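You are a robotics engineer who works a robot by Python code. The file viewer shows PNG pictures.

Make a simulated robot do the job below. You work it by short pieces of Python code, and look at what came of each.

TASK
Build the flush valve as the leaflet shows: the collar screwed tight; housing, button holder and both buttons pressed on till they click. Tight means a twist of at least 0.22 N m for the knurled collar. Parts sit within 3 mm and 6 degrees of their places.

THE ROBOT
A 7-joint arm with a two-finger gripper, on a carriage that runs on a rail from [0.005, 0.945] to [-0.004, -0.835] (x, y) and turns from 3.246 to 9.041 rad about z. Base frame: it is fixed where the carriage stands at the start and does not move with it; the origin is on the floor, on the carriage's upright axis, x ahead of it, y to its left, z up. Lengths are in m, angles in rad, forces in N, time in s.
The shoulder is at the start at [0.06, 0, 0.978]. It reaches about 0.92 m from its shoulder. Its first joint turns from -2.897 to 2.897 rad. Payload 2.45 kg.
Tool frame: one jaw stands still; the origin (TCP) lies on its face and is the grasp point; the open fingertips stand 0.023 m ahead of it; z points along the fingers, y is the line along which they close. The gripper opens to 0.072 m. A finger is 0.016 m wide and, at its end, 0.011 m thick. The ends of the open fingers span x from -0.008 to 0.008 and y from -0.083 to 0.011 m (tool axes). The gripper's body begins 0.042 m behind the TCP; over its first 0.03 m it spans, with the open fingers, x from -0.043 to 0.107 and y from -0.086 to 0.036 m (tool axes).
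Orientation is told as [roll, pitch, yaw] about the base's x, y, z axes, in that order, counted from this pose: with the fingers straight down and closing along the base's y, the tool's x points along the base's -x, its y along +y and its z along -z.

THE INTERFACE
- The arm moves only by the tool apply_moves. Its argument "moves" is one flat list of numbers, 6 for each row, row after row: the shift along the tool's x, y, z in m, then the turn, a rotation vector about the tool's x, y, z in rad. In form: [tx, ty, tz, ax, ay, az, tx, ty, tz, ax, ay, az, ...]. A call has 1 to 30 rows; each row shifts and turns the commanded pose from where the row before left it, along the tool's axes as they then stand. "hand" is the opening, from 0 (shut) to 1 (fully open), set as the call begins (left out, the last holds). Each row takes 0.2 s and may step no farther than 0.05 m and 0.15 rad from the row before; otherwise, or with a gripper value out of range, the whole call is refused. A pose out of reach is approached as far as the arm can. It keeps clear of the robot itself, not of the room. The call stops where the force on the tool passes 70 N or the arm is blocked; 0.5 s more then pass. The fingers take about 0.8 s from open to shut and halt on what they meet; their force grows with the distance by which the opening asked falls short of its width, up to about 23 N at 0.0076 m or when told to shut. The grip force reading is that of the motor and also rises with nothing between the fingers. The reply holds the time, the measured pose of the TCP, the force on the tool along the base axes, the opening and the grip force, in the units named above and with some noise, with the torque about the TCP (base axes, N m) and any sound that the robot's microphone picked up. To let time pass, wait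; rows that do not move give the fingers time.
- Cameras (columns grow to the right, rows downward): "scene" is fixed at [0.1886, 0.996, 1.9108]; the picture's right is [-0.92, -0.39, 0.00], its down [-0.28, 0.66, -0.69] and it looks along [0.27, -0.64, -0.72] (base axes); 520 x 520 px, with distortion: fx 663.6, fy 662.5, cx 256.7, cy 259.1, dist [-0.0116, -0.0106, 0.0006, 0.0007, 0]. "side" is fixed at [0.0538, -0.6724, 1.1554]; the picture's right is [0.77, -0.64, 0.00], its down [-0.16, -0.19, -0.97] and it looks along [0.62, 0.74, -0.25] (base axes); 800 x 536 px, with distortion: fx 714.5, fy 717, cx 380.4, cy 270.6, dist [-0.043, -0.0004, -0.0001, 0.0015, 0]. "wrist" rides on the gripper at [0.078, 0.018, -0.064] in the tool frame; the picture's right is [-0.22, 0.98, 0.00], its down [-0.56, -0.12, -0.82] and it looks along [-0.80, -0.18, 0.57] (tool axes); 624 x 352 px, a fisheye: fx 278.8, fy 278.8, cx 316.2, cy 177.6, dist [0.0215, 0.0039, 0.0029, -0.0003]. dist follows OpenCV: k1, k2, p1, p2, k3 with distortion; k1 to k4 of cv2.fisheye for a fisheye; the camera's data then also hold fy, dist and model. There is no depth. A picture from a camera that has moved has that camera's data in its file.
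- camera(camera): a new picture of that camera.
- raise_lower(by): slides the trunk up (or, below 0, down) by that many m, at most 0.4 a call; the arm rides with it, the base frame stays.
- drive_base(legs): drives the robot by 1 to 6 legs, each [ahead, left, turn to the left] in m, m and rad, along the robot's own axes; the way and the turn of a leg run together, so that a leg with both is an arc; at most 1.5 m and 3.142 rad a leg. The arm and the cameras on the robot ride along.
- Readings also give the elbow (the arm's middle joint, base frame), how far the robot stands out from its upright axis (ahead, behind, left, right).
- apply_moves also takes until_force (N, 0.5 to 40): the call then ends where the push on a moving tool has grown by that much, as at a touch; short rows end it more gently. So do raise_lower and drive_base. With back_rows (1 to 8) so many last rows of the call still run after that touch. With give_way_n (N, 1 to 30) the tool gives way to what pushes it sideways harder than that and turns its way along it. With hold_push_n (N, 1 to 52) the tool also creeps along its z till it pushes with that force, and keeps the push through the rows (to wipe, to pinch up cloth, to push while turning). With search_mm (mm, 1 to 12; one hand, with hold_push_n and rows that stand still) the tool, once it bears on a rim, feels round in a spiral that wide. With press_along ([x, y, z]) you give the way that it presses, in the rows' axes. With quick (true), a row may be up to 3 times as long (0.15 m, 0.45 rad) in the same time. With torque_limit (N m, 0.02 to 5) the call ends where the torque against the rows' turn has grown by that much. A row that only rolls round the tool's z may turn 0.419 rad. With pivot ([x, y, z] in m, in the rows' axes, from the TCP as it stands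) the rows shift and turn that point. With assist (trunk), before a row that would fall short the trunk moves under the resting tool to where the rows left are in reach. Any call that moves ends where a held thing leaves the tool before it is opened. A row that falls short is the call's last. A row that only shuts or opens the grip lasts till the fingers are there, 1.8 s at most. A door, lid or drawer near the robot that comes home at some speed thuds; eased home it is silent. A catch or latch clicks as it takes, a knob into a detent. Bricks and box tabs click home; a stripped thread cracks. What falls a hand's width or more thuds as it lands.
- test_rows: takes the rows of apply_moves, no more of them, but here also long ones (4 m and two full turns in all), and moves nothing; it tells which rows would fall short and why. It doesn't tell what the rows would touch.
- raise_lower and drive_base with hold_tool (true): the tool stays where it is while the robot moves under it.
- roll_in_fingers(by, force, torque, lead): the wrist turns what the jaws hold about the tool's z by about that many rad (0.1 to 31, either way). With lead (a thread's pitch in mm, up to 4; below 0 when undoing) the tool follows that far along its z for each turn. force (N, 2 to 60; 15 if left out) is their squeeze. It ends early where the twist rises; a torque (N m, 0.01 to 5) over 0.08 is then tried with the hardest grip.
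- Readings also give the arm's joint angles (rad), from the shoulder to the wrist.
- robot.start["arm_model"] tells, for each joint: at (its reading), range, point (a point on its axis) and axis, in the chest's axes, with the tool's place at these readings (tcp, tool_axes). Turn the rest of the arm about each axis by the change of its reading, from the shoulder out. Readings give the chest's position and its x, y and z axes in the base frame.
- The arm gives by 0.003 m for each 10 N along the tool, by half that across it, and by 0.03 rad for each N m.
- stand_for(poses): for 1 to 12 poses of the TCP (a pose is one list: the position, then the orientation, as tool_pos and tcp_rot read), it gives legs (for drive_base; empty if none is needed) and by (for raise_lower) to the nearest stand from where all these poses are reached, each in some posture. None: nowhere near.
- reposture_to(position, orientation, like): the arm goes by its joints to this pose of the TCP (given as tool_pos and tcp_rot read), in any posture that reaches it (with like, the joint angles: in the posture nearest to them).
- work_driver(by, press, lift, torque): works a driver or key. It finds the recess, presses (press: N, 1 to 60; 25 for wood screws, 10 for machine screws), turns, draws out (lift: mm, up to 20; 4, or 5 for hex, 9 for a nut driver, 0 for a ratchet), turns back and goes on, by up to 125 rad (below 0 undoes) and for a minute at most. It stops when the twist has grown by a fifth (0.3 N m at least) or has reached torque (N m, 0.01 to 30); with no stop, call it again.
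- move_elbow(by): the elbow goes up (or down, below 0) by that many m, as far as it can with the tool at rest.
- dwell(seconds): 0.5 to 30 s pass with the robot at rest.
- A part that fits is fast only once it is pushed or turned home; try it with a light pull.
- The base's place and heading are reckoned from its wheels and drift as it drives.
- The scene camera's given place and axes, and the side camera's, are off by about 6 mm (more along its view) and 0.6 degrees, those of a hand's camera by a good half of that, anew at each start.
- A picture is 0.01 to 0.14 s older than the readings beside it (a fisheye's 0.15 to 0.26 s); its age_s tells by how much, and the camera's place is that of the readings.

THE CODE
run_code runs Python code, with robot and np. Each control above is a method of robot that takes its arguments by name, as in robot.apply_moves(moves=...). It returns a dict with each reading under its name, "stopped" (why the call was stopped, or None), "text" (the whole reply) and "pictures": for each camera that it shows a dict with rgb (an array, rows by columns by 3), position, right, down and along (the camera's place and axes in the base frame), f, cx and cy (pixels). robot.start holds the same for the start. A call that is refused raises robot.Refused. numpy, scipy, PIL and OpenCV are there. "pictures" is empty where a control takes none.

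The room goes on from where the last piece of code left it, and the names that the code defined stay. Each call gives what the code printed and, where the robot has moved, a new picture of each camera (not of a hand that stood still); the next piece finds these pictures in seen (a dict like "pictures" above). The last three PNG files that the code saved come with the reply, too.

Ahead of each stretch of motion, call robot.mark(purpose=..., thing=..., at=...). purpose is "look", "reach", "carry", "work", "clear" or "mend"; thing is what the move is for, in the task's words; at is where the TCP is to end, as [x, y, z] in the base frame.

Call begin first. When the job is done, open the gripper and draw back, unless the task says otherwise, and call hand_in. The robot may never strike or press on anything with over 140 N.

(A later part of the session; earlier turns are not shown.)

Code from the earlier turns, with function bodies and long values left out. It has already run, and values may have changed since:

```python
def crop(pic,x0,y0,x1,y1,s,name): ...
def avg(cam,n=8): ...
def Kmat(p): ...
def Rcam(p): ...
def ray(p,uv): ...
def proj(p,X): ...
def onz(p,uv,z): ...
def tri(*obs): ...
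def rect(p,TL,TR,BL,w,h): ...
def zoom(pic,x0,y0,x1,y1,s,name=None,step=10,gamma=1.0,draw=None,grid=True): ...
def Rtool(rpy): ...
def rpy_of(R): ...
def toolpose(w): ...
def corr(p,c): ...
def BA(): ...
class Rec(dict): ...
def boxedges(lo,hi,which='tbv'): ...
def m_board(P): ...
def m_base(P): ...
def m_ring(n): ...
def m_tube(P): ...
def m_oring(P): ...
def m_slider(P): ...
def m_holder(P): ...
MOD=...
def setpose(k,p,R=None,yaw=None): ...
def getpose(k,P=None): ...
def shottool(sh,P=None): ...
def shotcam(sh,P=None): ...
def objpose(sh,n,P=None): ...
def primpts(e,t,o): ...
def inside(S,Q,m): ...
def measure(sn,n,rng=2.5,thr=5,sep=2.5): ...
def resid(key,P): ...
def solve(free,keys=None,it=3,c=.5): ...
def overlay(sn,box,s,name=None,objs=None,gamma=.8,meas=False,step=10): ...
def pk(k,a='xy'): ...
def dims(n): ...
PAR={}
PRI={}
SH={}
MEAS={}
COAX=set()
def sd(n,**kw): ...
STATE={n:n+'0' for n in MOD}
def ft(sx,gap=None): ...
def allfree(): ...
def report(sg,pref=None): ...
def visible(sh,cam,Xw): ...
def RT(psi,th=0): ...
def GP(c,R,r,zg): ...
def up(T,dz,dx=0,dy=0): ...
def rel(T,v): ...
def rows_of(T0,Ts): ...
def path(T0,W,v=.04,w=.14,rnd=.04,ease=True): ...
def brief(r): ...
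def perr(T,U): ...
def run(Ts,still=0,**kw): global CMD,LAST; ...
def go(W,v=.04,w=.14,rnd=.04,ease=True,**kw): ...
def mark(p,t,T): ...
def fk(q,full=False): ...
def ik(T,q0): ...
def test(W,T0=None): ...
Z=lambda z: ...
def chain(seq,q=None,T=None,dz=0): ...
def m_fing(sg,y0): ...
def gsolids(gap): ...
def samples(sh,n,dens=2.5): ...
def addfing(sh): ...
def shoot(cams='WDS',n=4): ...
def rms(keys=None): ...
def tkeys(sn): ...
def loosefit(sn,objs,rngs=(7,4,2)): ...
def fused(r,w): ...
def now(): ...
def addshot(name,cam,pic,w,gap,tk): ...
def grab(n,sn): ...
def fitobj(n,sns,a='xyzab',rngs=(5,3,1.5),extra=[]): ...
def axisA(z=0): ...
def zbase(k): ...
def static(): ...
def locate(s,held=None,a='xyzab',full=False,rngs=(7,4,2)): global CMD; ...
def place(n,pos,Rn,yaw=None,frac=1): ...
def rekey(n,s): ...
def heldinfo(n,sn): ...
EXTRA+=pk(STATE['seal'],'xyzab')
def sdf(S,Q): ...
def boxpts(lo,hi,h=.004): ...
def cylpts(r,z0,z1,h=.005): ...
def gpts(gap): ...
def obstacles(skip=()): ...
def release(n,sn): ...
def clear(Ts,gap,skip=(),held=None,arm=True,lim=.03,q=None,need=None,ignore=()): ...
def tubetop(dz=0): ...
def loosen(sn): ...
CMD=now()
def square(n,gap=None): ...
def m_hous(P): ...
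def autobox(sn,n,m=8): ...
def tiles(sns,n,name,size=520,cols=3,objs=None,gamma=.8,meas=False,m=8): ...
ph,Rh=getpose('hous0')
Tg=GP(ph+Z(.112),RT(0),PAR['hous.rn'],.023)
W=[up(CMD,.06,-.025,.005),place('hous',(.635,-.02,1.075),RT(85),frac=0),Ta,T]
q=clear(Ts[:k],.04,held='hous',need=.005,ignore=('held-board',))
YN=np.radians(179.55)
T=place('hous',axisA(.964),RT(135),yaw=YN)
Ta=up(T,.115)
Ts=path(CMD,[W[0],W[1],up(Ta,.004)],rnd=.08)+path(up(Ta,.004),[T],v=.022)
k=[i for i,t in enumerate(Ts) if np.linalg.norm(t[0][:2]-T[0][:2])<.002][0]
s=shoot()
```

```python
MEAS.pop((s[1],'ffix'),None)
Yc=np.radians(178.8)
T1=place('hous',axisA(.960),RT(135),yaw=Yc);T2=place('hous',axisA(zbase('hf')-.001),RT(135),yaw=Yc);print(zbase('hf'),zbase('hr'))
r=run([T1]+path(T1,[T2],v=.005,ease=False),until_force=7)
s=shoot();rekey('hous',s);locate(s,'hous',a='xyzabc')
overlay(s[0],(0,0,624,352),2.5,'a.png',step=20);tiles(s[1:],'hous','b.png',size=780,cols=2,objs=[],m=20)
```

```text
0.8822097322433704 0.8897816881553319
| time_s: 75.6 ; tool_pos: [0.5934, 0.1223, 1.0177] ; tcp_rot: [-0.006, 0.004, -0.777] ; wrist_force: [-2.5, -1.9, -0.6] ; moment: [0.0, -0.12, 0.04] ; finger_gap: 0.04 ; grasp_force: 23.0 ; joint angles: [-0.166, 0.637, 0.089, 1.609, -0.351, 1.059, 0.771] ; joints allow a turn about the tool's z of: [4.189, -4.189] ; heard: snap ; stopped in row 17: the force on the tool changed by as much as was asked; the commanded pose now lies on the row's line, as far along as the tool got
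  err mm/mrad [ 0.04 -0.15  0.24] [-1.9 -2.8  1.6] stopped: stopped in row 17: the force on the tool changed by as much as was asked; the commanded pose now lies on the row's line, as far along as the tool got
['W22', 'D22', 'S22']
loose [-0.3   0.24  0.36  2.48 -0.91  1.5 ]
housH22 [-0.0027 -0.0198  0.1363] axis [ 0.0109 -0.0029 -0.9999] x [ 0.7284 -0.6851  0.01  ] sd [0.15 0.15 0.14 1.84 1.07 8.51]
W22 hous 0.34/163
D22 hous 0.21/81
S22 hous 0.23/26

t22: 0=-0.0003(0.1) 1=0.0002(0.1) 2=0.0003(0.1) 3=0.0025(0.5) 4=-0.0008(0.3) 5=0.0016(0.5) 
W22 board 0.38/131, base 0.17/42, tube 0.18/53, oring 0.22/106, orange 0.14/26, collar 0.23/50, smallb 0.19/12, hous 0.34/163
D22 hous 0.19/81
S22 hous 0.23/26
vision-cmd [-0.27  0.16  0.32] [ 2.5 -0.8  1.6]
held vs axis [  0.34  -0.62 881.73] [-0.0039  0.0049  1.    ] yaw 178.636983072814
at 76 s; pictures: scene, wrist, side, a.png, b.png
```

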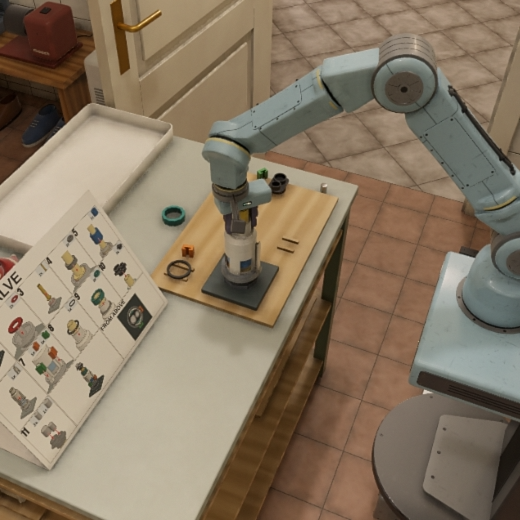

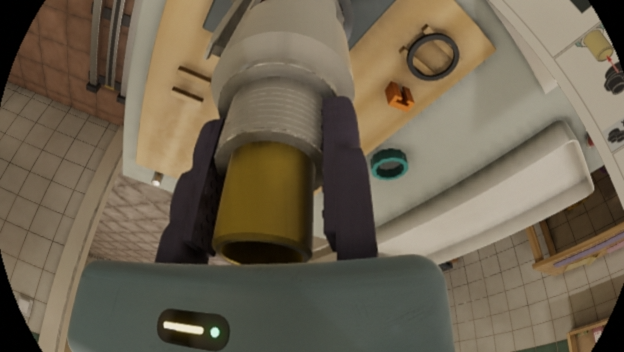

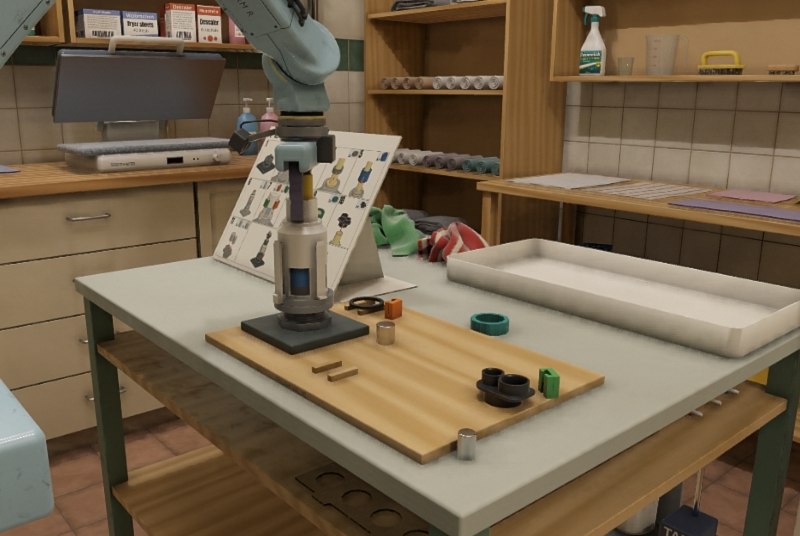

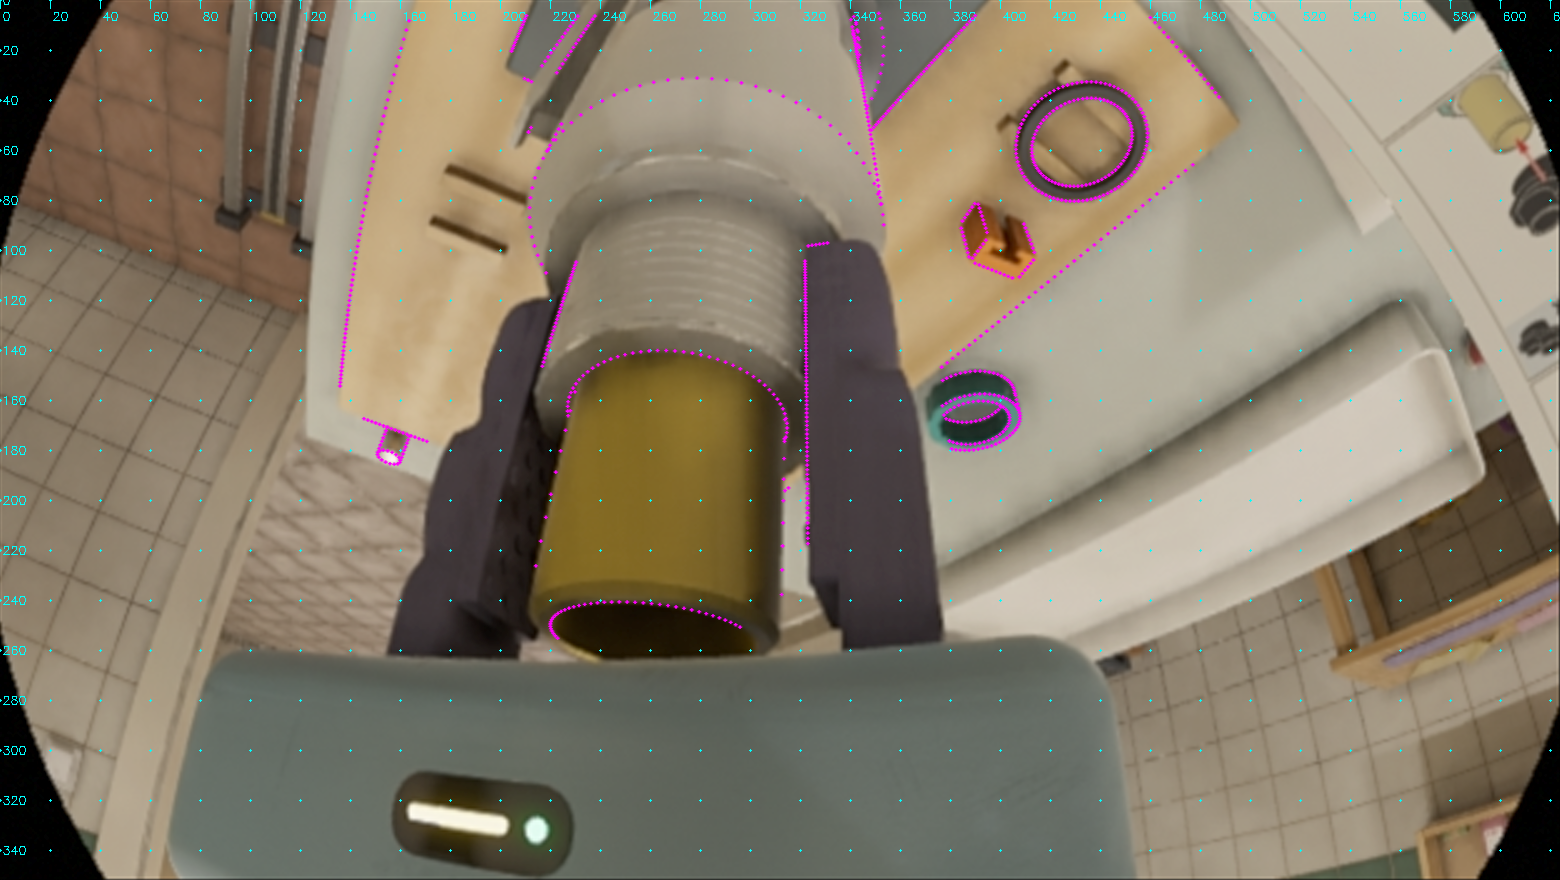

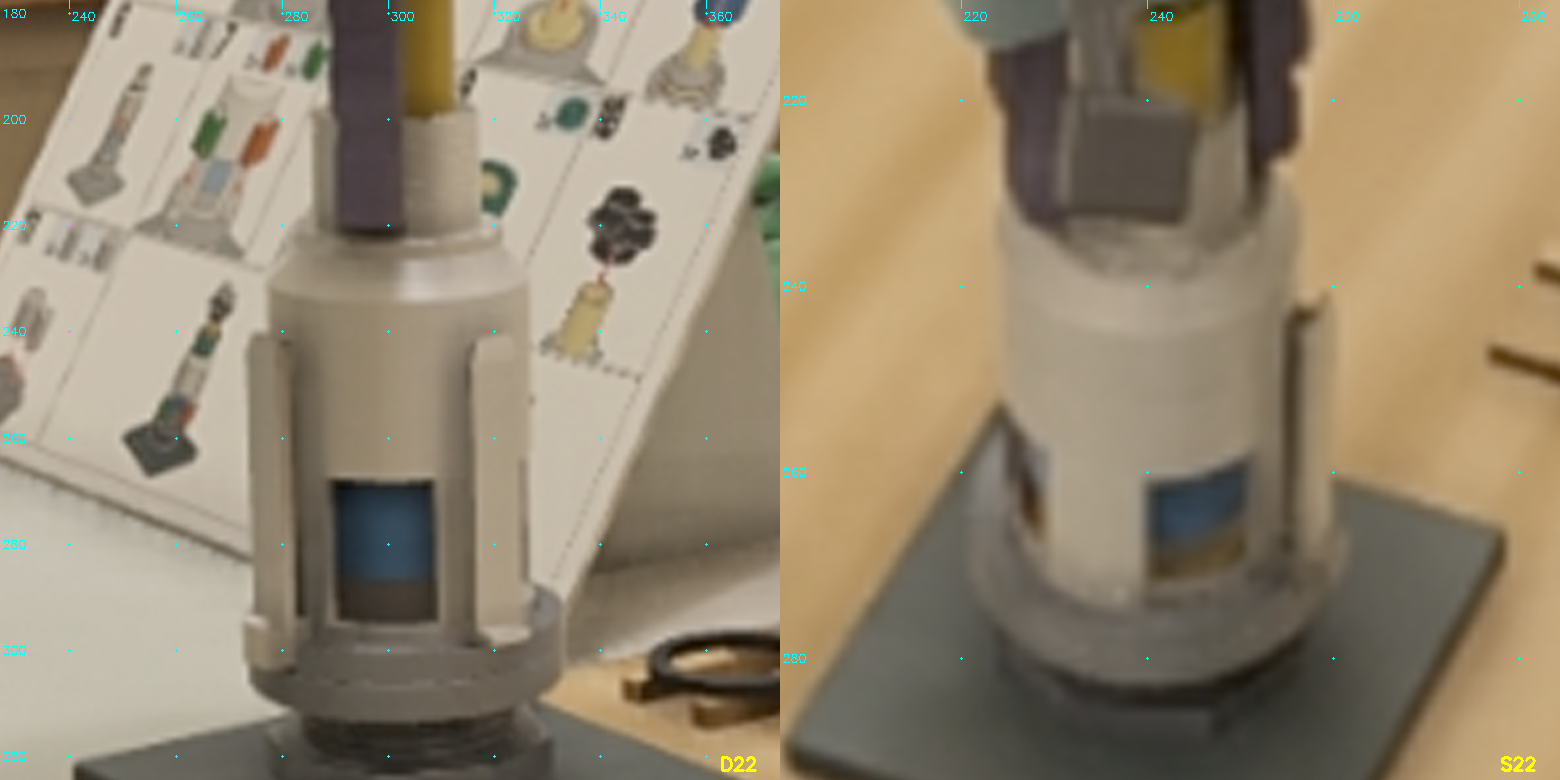

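```python
Tseat=CMD
mark('work','housing',up(CMD,.0018))
r=run([up(CMD,.0009),up(CMD,.0018)],still=2)
s=shoot('WD');rekey('hous',s);locate(s,'hous',a='xyz')
```

```text
| time_s: 76.4 ; tool_pos: [0.5934, 0.1224, 1.0177] ; tcp_rot: [-0.006, 0.004, -0.777] ; wrist_force: [-2.6, -3.9, -4.2] ; mean force: [-2.97, -3.23, -4.88] ; moment: [0.11, -0.17, 0.02] ; finger_gap: 0.04 ; grasp_force: 22.4 ; joint angles: [-0.166, 0.637, 0.089, 1.609, -0.351, 1.059, 0.771] ; joints allow a turn about the tool's z of: [4.189, -4.189]
  err mm/mrad [ 0.27 -0.12 -2.11] [-2.6  0.8 -1.6] stopped: None
['W23', 'D23']
loose [-0.31  0.25  0.37  2.28 -0.95  1.7 ]
housH23 [-0.0028 -0.0197  0.1363] axis [ 0.0112 -0.0026 -0.9999] x [ 0.7303 -0.6831  0.01  ] sd [0.07 0.07 0.12]
W23 hous 0.29/145
D23 hous 0.25/104

t23: 0=-0.0003(0.1) 1=0.0001(0.1) 2=0.0003(0.1) 3=0.0025(0.5) 4=-0.0008(0.3) 5=0.0018(0.5) 
W23 board 0.39/132, base 0.16/43, tube 0.21/53, oring 0.22/106, orange 0.17/25, collar 0.23/50, smallb 0.13/12, hous 0.28/145
D23 hous 0.25/104
vision-cmd [ 0.01  0.02 -1.8 ] [-0.1 -0.   0.2]
held vs axis [  0.38  -0.55 881.77] [-0.0039  0.005   1.    ] yaw 178.64732158880727
at 76 s; pictures: scene, wrist, side
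```

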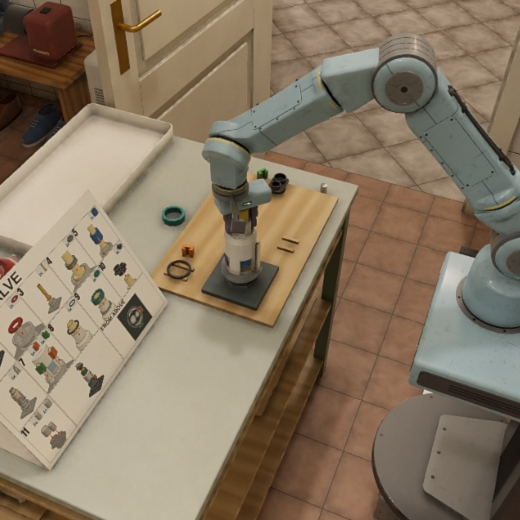

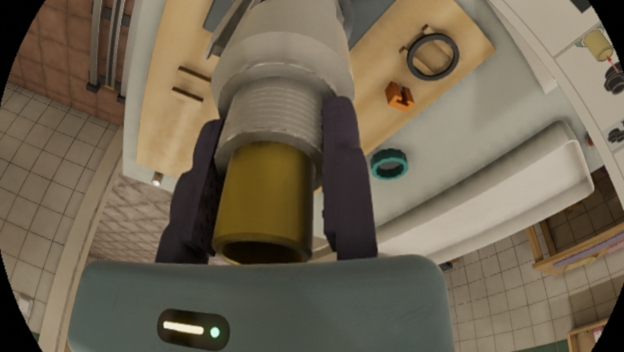

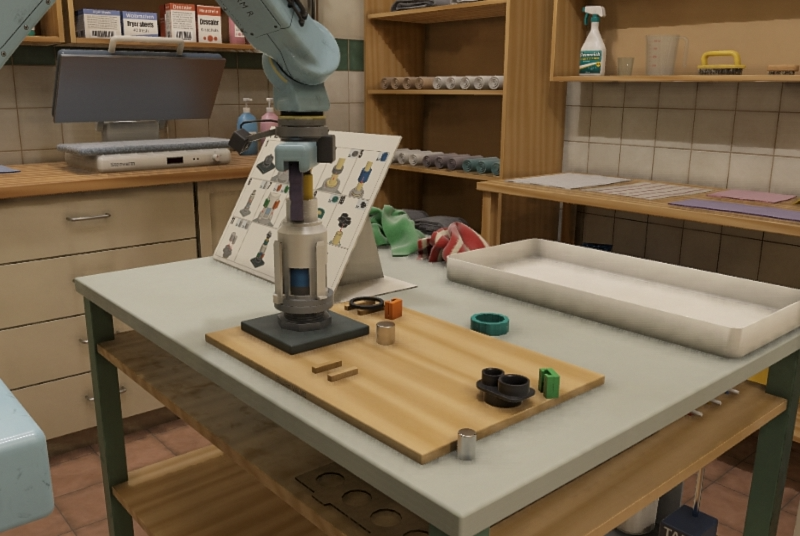

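```python
setpose('housP',(0,0,.8819-PAR['board0:z']),yaw=np.radians(179.2));COAX.add('housP');STATE['hous']='housP'
pg,Rg=getpose('green0');yg=np.degrees(np.arctan2(Rg[1,0],Rg[0,0]));print(pg,yg,[PAR['sl.'+k] for k in 'wdh'])
def sgrip(p,R,psi,th=0,hz=.012,zg=.023,off=-.0015): return GP(p+Z(hz)+R[:,0]*off,RT(psi,th),PAR['sl.w']/2,zg)
Tg=sgrip(pg,Rg,yg);Tpre=up(rel(Tg,(0,.005,0)),.035)
pre=[up(CMD,-.0015),rel(CMD,(0,.001,.001)),rel(CMD,(0,.004,-.002))]
W=[rel(CMD,(0,.005,-.095)),(np.array([.63,-.02,1.09]),RT(140)),up(Tpre,.06),Tpre]
Ts=pre+path(pre[-1],W,rnd=.03)
q=clear(Ts[2:],.052,need=.002)
pr=axisA(.975)+[-.0405,0,0]
Tp=sgrip(pr,np.eye(3),-.8)
W2=[Tg,up(Tg,.06),(np.array([.56,-.06,1.06]),RT(60)),up(Tp,.03,-.06,-.02),up(Tp,.02),Tp,up(Tp,-.028)]
clear(path(Tpre,W2),.024,skip=['green'],q=q);test(W+W2)
for dz in(.02,.025,.03,.035): clear([up(Tp,-dz)],.024,arm=False,lim=.012)
```

```text
[ 0.6705 -0.2387  0.8314] 147.6972230918812 [np.float64(0.024394172482045236), np.float64(0.014367304515471), np.float64(0.025745449411565823)]
q [ 0.4   1.06  0.1   1.12 -0.42  1.14 -0.03] ikerr 0.000 minq6 1.07 n 17 ffix-hous 3.1@0; fmov-hous 6.5@0; ffix-tube 8.4@0; body-tube 10.3@0; fmov-tube 11.9@2; box-tube 20.8@0; ffix-green 21.8@16
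q [-0.56  0.62 -0.51  1.88  0.2   0.87  2.74] ikerr 0.000 minq6 0.87 n 26 cam-tube 2.4@25; fmov-hous 2.7@24; ffix-hous 3.2@24; body-hous 4.7@25; body-tube 6.4@24; wrist-tube 10.4@25; fmov-float 13.4@25; ffix-float 13.9@25; fmov-holder 17.9@1; fmov-tube 20.1@23; ffix-tube 20.8@25; ffix-board 24.5@1; fmov-board 24.5@1; cam-hous 27.2@25
every row is in reach
q [-0.17  0.64  0.09  1.61 -0.35  1.06  0.77] ikerr 0.000 minq6 9.00 n 1 fmov-hous 2.7@0; ffix-hous 3.2@0; body-tube 6.4@0; cam-tube 10.4@0
q [-0.17  0.64  0.09  1.61 -0.35  1.06  0.77] ikerr 0.000 minq6 9.00 n 1 fmov-hous 2.7@0; ffix-hous 3.2@0; cam-tube 5.4@0; body-tube 6.4@0; body-hous 7.6@0
q [-0.17  0.64  0.09  1.61 -0.35  1.06  0.77] ikerr 0.000 minq6 9.00 n 1 cam-tube 0.4@0; fmov-hous 2.7@0; body-hous 2.8@0; ffix-hous 3.2@0; body-tube 6.4@0; wrist-tube 8.4@0; fmov-float 12.0@0
q [-0.17  0.64  0.09  1.61 -0.35  1.06  0.77] ikerr 0.000 minq6 9.00 n 1 cam-tube -2.5@0; body-hous 1.1@0; fmov-hous 2.7@0; ffix-hous 3.2@0; wrist-tube 3.4@0; body-tube 6.4@0; fmov-float 9.0@0; ffix-float 9.6@0
at 76 s; pictures: scene, wrist, side
```

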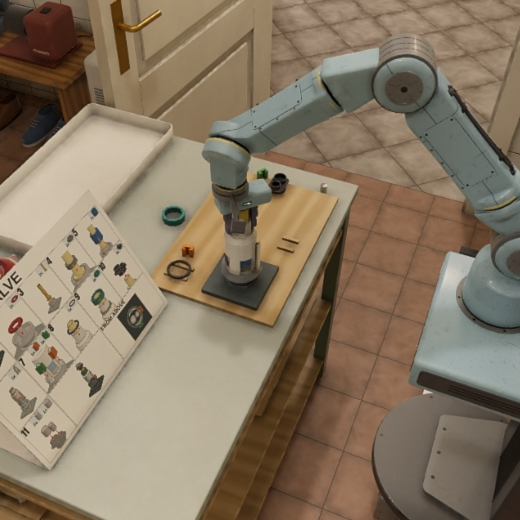

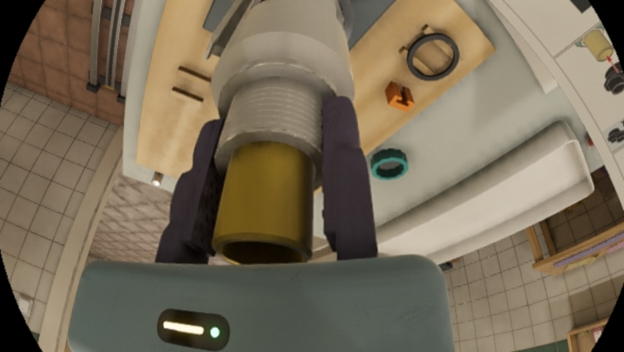

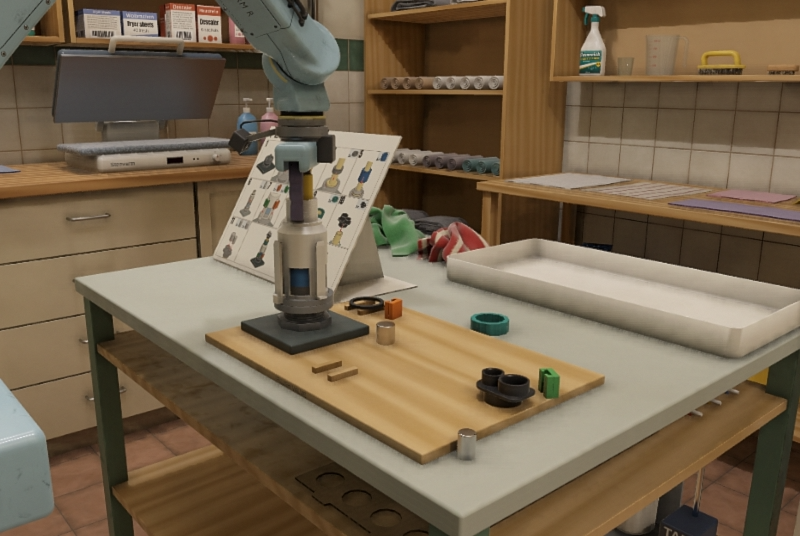

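```python
mark('clear','housing',Ts[5])
r=run(Ts[:6],hand=.053/.072)
mark('reach','green slider',Tg)
r=run(Ts[6:],still=2,hand=.038/.072)
s=shoot();locate(s)
fitobj('hous',s[1:],a='xyzabc',rngs=(2,1.5));EXTRA+=pk('housP','xyzabc')
for c,sg_ in zip('xyzabc',(.0003,.0003,.0005,.003,.003,.015)): PRI['housP:'+c]=(PAR['housP:z'] if c=='z' else 0,sg_)
sg=solve(allfree(),it=2);report(sg,['housP','green0','sl']);CMD=shottool(SH[s[0]])
overlay(s[0],(100,0,450,200),4,'a.png',step=20);tiles(s[1:],'hous','b.png',size=780,cols=2,m=20)
```

```text
| time_s: 78.1 ; tool_pos: [0.597, 0.1203, 1.1042] ; tcp_rot: [-0.006, 0.004, -0.777] ; wrist_force: [0.0, 0.3, -0.2] ; moment: [0.0, 0.03, -0.01] ; finger_gap: 0.0533 ; grasp_force: 0.2 ; joint angles: [-0.168, 0.548, 0.08, 1.48, -0.417, 1.325, 0.661] ; joints allow a turn about the tool's z of: [4.189, -4.014]
  err mm/mrad [-1.15 -1.31  3.34] [-2.1  1.3 -1.5] stopped: None
| time_s: 81.2 ; tool_pos: [0.683, -0.2235, 0.9029] ; tcp_rot: [0.002, 0.002, -0.567] ; wrist_force: [0.2, -0.1, -0.2] ; mean force: [0.19, 0.14, 0.15] ; moment: [0.01, -0.01, 0.01] ; finger_gap: 0.0381 ; grasp_force: 0.0 ; joint angles: [0.391, 1.059, 0.093, 1.105, -0.41, 1.154, -0.04] ; joints allow a turn about the tool's z of: [4.363, -3.142]
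  err mm/mrad [1.87 0.36 2.05] [ 2.4  1.1 -3.3] stopped: None
['W24', 'D24', 'S24']
loose [-0.8  -0.17  0.14 -2.02 -8.74  2.89]

t24: 0=-0.0004(0.1) 1=-0.0002(0.1) 2=0.0003(0.1) 3=0.0001(1.5) 4=-0.0019(1.5) 5=-0.0008(1.4) 
W24 board 0.22/40, green 0.21/55, holder 0.37/81
D24 ffix 0.56/23
vision-cmd [1.45 0.18 2.32] [ 2.6 -0.8 -4.1]
housP [0.5802 0.1073 0.8819] axis [ 0.0017 -0.0012  1.    ] x [-1.     -0.0034  0.0017] sd [ 0.3   0.62  0.16  5.24  3.16 18.09]
D24 hous 0.16/88
S24 hous 0.24/54

green0: x=0.6705(0.2) y=-0.2387(0.2) c=-0.0411(5.0) 
sl: w=0.0245(0.1) d=0.0143(0.1) h=0.0257(0.1) 
housP: x=0.0000(0.2) y=0.0000(0.2) z=0.0505(0.2) a=0.0004(2.1) b=-0.0005(1.9) c=0.0072(9.3)
at 81 s; pictures: scene, wrist, side, a.png, b.png
```

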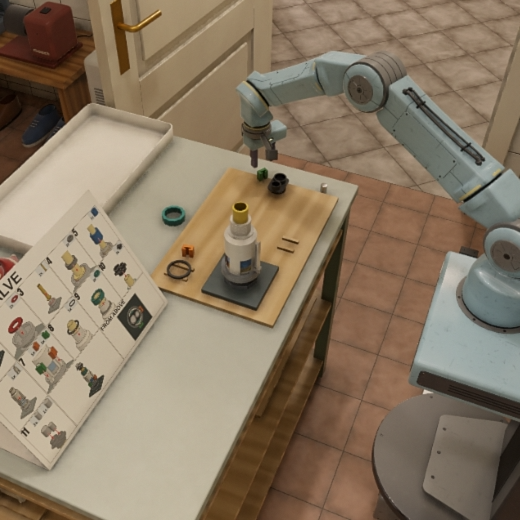

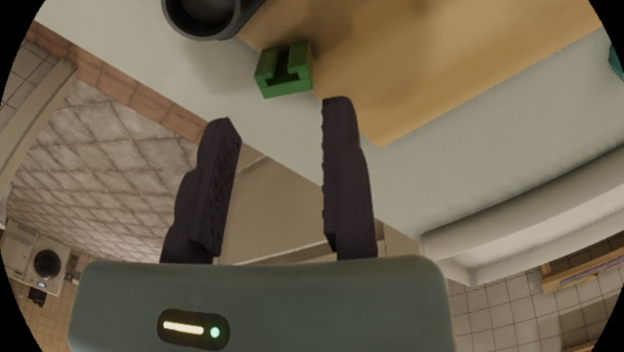

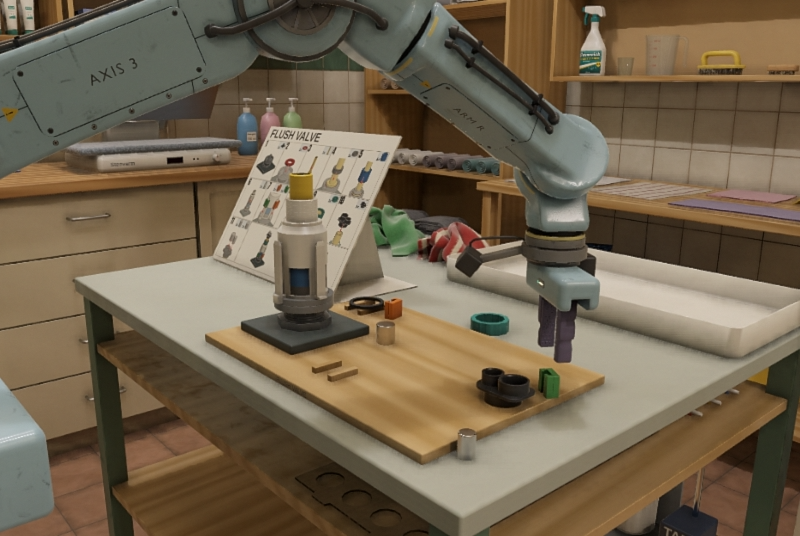

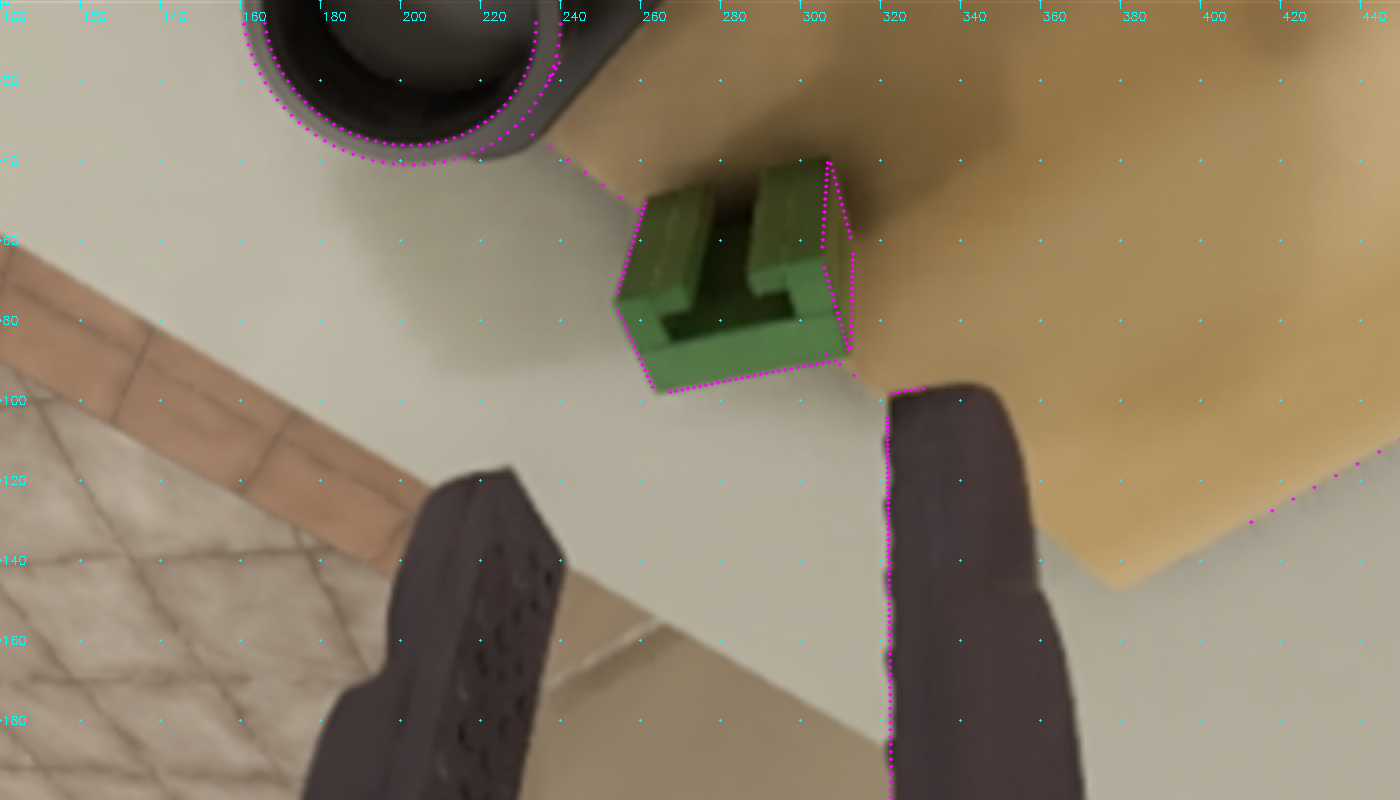

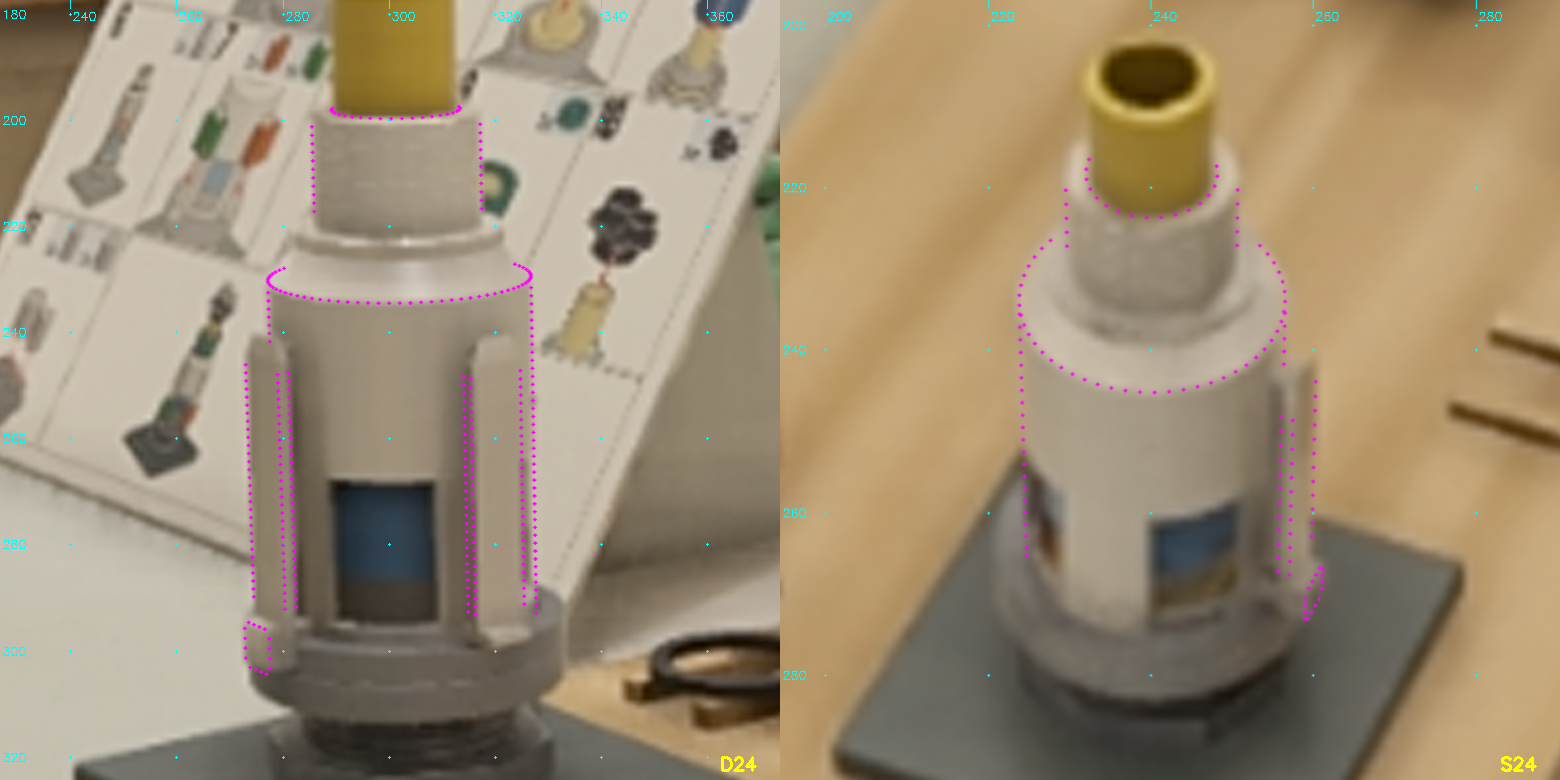

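```python
pg,Rg=getpose('green0');yg=np.degrees(np.arctan2(Rg[1,0],Rg[0,0]))
print((onz(shotcam(s[0]),np.array([(265.25,79.25),(267.75,85.75),(299,79.5),(296.75,72.5),(273.25,77.5),(289,74)]),pg[2]+PAR['sl.h'])-pg)@Rg)
Tg=sgrip(pg,Rg,yg)
Ts=path(CMD,[rel(Tg,(0,.004,-.004)),rel(Tg,(0,.001,0))],v=.018,rnd=.005)
clear(Ts,.038,need=0)
r=run(Ts)
r=run([CMD,rel(Tg,(0,-.0002,0))],still=3,hand=0)
s=shoot('WD');grab('green',s[0]);rekey('green',s);locate(s,'green',a='xyzabc')
overlay(s[0],(180,50,400,200),6,'a.png',step=20);
```

```text
[[ 0.0037  0.0077  0.0257]
 [-0.0001  0.0078  0.0257]
 [-0.0002 -0.0075  0.0257]
 [ 0.0038 -0.0075  0.0257]
 [ 0.0037  0.0037  0.0257]
 [ 0.0038 -0.0038  0.0257]]
q [ 0.4   1.11  0.09  1.12 -0.39  1.07 -0.01] ikerr 0.000 minq6 1.07 n 5 ffix-green 1.0@4; fmov-green 9.2@2; ffix-board 12.0@4; fmov-board 14.5@4; fmov-holder 16.6@3; ffix-table 23.1@4; fmov-table 23.1@4
| time_s: 82.6 ; tool_pos: [0.6781, -0.2262, 0.8643] ; tcp_rot: [-0.004, -0.004, -0.558] ; wrist_force: [-0.4, 0.0, -0.6] ; moment: [0.02, 0.0, -0.05] ; finger_gap: 0.0381 ; grasp_force: 0.0 ; joint angles: [0.393, 1.101, 0.091, 1.141, -0.391, 1.052, -0.01] ; joints allow a turn about the tool's z of: [4.014, -3.316]
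  err mm/mrad [-1.32  2.13 -1.6 ] [-5.8 -1.8  6.8] stopped: None
| time_s: 84.2 ; tool_pos: [0.6769, -0.228, 0.8649] ; tcp_rot: [-0.004, -0.004, -0.558] ; wrist_force: [0.4, -0.8, -0.5] ; mean force: [0.25, -0.04, 0.22] ; moment: [0.01, 0.04, -0.02] ; finger_gap: 0.0243 ; grasp_force: 23.2 ; joint angles: [0.396, 1.1, 0.091, 1.141, -0.391, 1.054, -0.014] ; joints allow a turn about the tool's z of: [4.014, -3.316]
  err mm/mrad [-1.34  1.29 -0.9 ] [-5.3 -1.3  6.7] stopped: None
['W25', 'D25']
loose [-0.77  0.99  0.51 -4.15 -6.63  3.22]
greenH25 [-0.0019 -0.0124  0.033 ] axis [ 0.0299  0.0107 -0.9995] x [0.9995 0.0079 0.03  ] sd [ 0.54  0.29  0.33 28.78 42.01 32.9 ]
W25 green 0.12/20
D25 green 0.16/7

t25: 0=-0.0008(0.1) 1=0.0009(0.1) 2=0.0005(0.1) 3=-0.0007(1.5) 4=-0.0028(1.3) 5=0.0001(1.6) 
W25 board 0.19/37, holder 0.39/212, green 0.12/20
D25 ffix 0.34/17, green 0.16/7
vision-cmd [-2.11  2.18 -0.44] [-6.  -4.2  6.7]
held vs axis [  90.96 -345.95  832.95] [-0.0245  0.0319  0.9992] yaw 147.55447762390202
at 84 s; pictures: scene, wrist, side, a.png
```

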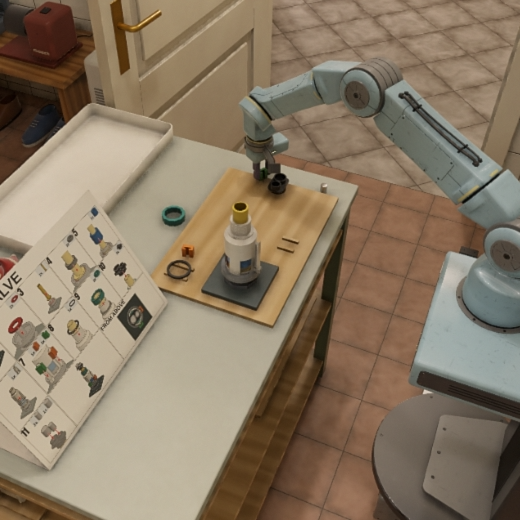

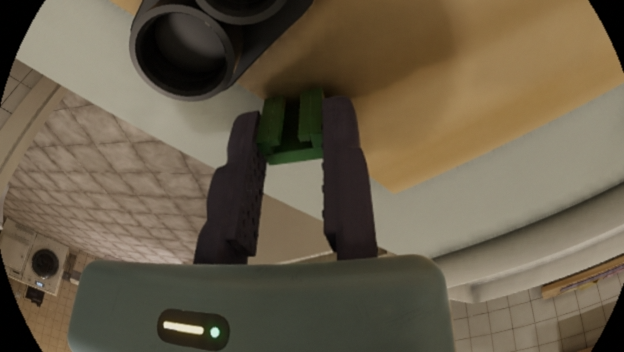

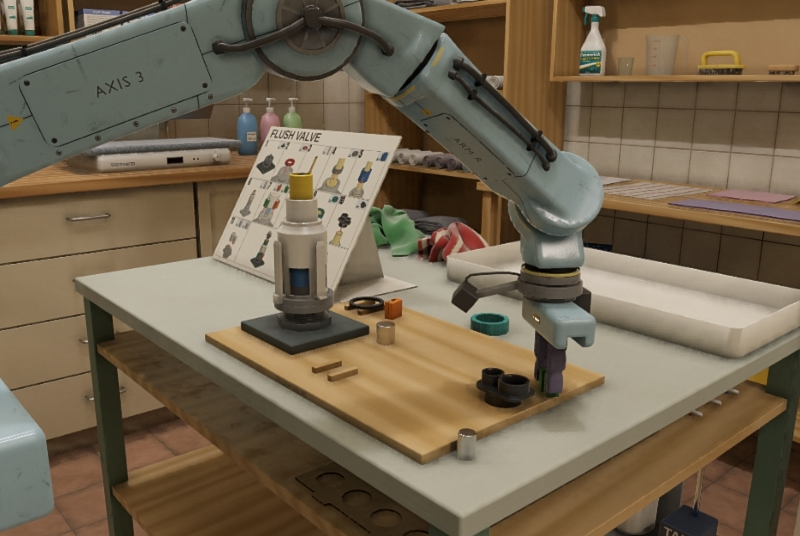

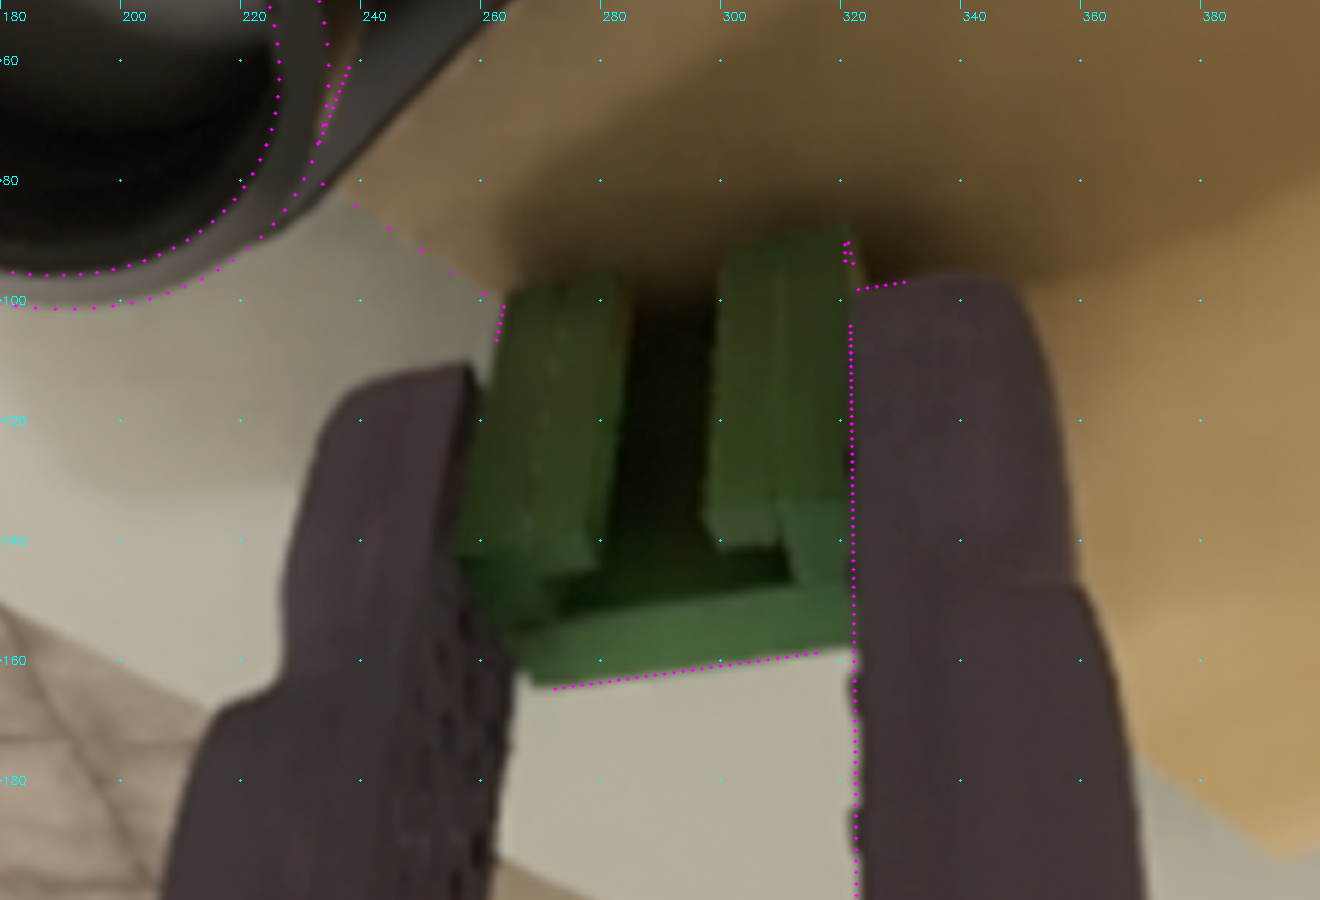

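```python
lib9=r'''
def m_slider(P):
    w,d,h=P['sl.w']/2,P['sl.d']/2,P['sl.h']
    lo=(-d,-w,0);hi=(d,w,h);E=[e for e in boxedges(lo,hi) if not(e[1][0]>0 and e[2][0]>0 and e[1][1]!=e[2][1])]
    xa,xb,wh,wn=P['sl.xa'],P['sl.xb'],P['sl.wh']/2,P['sl.wn']/2
    E.append(('l',(xa,-wh,h),(xa,wh,h)));S=[('box',lo,(xa,w,h))]
    for g in(-1,1):
        E+=[('l',(d,g*wn,0),(d,g*wn,h)),('l',(xb,g*wn,0),(xb,g*wn,h)),('l',(d,g*wn,0),(d,g*w,0)),('l',(d,g*wn,h),(d,g*w,h)),('l',(xb,g*wn,h),(xb,g*wh,h)),('l',(xa,g*wh,h),(xb,g*wh,h))]
        S+=[('box',(-d,min(g*wh,g*w),0),(d,max(g*wh,g*w),h)),('box',(xb,min(g*wn,g*w),0),(d,max(g*wn,g*w),h))]
    return E,S
MOD['green']=MOD['orange']=m_slider
def railpose(which,z):
    p,R=getpose('housP');e=R[:,0] if which=='green' else R[:,1];e=e*[1,1,0]
    r=(PAR['hous.r1']+PAR['hous.r2'])/2+(PAR['sl.xa']+PAR['sl.xb'])/2
    return np.r_[(p+R[:,2]*(z-p[2])+e*r)[:2],z],np.arctan2(-e[1],-e[0])
def railinfo(n,sn):
    p,R=objpose(SH[sn],n);q,y=railpose(n,p[2]);print('slider - rail mm',np.round((p-q)[:2]*1000,2),'z %.4f'%p[2],'axis',R[:,2],'dyaw %.2f'%np.degrees(np.arctan2(R[1,0],R[0,0])-y))
'''
open('lib9.py','w').write(lib9);exec(lib9)
sd('sl',xa=-.00015,xb=.00375,wh=.0153,wn=.0075)
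for k in('xa','xb','wh','wn'): PRI['sl.'+k]=(PAR['sl.'+k],.0002)
def slprior(n,th=0):
    k=STATE[n];p,R=getpose(k);setpose(k,p,SLR[n])
    for c,g in zip('abc',(.008,.02,.008)): PRI[k+':'+c]=(0,g)
SLR={'green':np.diag([1.,-1,-1])}
slprior('green');fitobj('green',s,a='xyzabc',rngs=(3,2,1.5))
overlay(s[0],(220,70,360,180),8,'c.png',step=20)
pr,yr=railpose('green',.976)
T=place('green',pr,RT(0),yaw=yr,frac=.5)
W=[up(CMD,.06),(np.array([.555,-.05,1.06]),RT(60)),up(T,.045,-.03,-.012),up(T,.015,-.001),T]
Ts=path(CMD,W,rnd=.05)
clear(Ts,.024,held='green',need=.001,ignore=('held-board',))
clear(Ts[:-4],.024,held='green',need=.008,ignore=('held-board',))
mark('carry','green slider',T)
r=run(Ts,still=2)
s=shoot();rekey('green',s);slprior('green');locate(s,'green',a='xyzabc',full=True);railinfo('green',s[0])
overlay(s[0],(0,0,624,352),2.5,'a.png',step=20);tiles(s[1:],'green','b.png',size=780,cols=2,m=25,objs=['green','hous'])
```

```text
greenH25 [-0.0018 -0.0124  0.0332] axis [-0.0005  0.0023 -1.    ] x [ 1.     -0.0007 -0.0005] sd [0.17 0.1  0.14 3.93 6.45 5.98]
W25 green 0.17/95
D25 green 0.24/15
q [-0.59  0.59 -0.55  1.85  0.16  0.95  2.72] ikerr 0.000 minq6 0.95 n 24 held-hous 1.6@23; body-tube 4.3@23; fmov-hous 7.4@23; ffix-hous 7.7@23; fmov-holder 16.8@0; held-board 16.9@0; fmov-tube 18.3@23; ffix-tube 18.6@23; held-tube 19.1@23; held-holder 19.8@0; ffix-board 27.1@0; fmov-board 27.2@0; held-float 27.4@23; held-table 27.9@0; cam-tube 29.7@23
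q [-0.55  0.46 -0.56  1.9   0.04  1.02  2.54] ikerr 0.000 minq6 1.02 n 20 fmov-holder 16.8@0; held-board 16.9@0; held-holder 19.8@0; ffix-board 27.1@0; fmov-board 27.2@0; held-table 27.9@0
| time_s: 89.5 ; tool_pos: [0.5438, 0.0943, 1.0127] ; tcp_rot: [0.001, -0.008, 3.131] ; wrist_force: [-2.2, -0.3, 1.1] ; mean force: [-1.61, -0.08, 0.85] ; moment: [0.06, 0.06, 0.02] ; finger_gap: 0.0243 ; grasp_force: 22.6 ; joint angles: [-0.574, 0.592, -0.534, 1.827, 0.133, 0.977, 2.737] ; joints allow a turn about the tool's z of: [1.92, -6.283]
  err mm/mrad [ 3.14 -0.21  3.16] [ 0.5  7.4 -3.3] stopped: None
['W26', 'D26', 'S26']
loose [-0.1   0.75 -0.53  1.58 -2.82 -4.43]
greenH26 [-0.0008 -0.0135  0.0326] axis [-0.0046 -0.001  -1.    ] x [ 1.      0.0006 -0.0046] sd [ 0.24  0.23  0.16  7.51 10.37  7.69]
W26 green 0.11/6
D26 green 0.39/13
S26 green 0.15/7

wrist: 0=-0.0032(0.1) 1=0.0004(0.3) 2=0.0068(0.2) 3=-0.0035(0.4) 4=0.0021(0.5) 5=-0.0095(0.5) f=-0.0011(0.3) 
board0: x=0.6198(0.2) y=-0.0283(0.2) z=0.8313(0.3) c=0.0021(0.7) 
base0: x=0.5803(0.2) y=0.1070(0.2) z=0.0020(0.1) c=-0.0038(0.8) 
t26: 0=-0.0001(0.2) 1=0.0004(0.2) 2=-0.0005(0.2) 3=-0.0007(1.1) 4=-0.0016(0.8) 5=-0.0006(1.5) 
W26 board 0.16/67, base 0.08/8, tube 0.14/110, hous 0.49/90, green 0.12/6
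D26 ffix 0.33/18, green 0.36/13
S26 green 0.13/7
vision-cmd [3.05 0.24 2.7 ] [-0.2  5.9 -3.8]
held vs axis [-37.71   1.67 979.4 ] [0.0025 0.0021 1.    ] yaw -0.6748380069823977
slider - rail mm [3.94 1.5 ] z 0.9794 axis [0.0025 0.0021 1.    ] dyaw -0.27
at 90 s; pictures: scene, wrist, side, c.png, a.png, b.png
```

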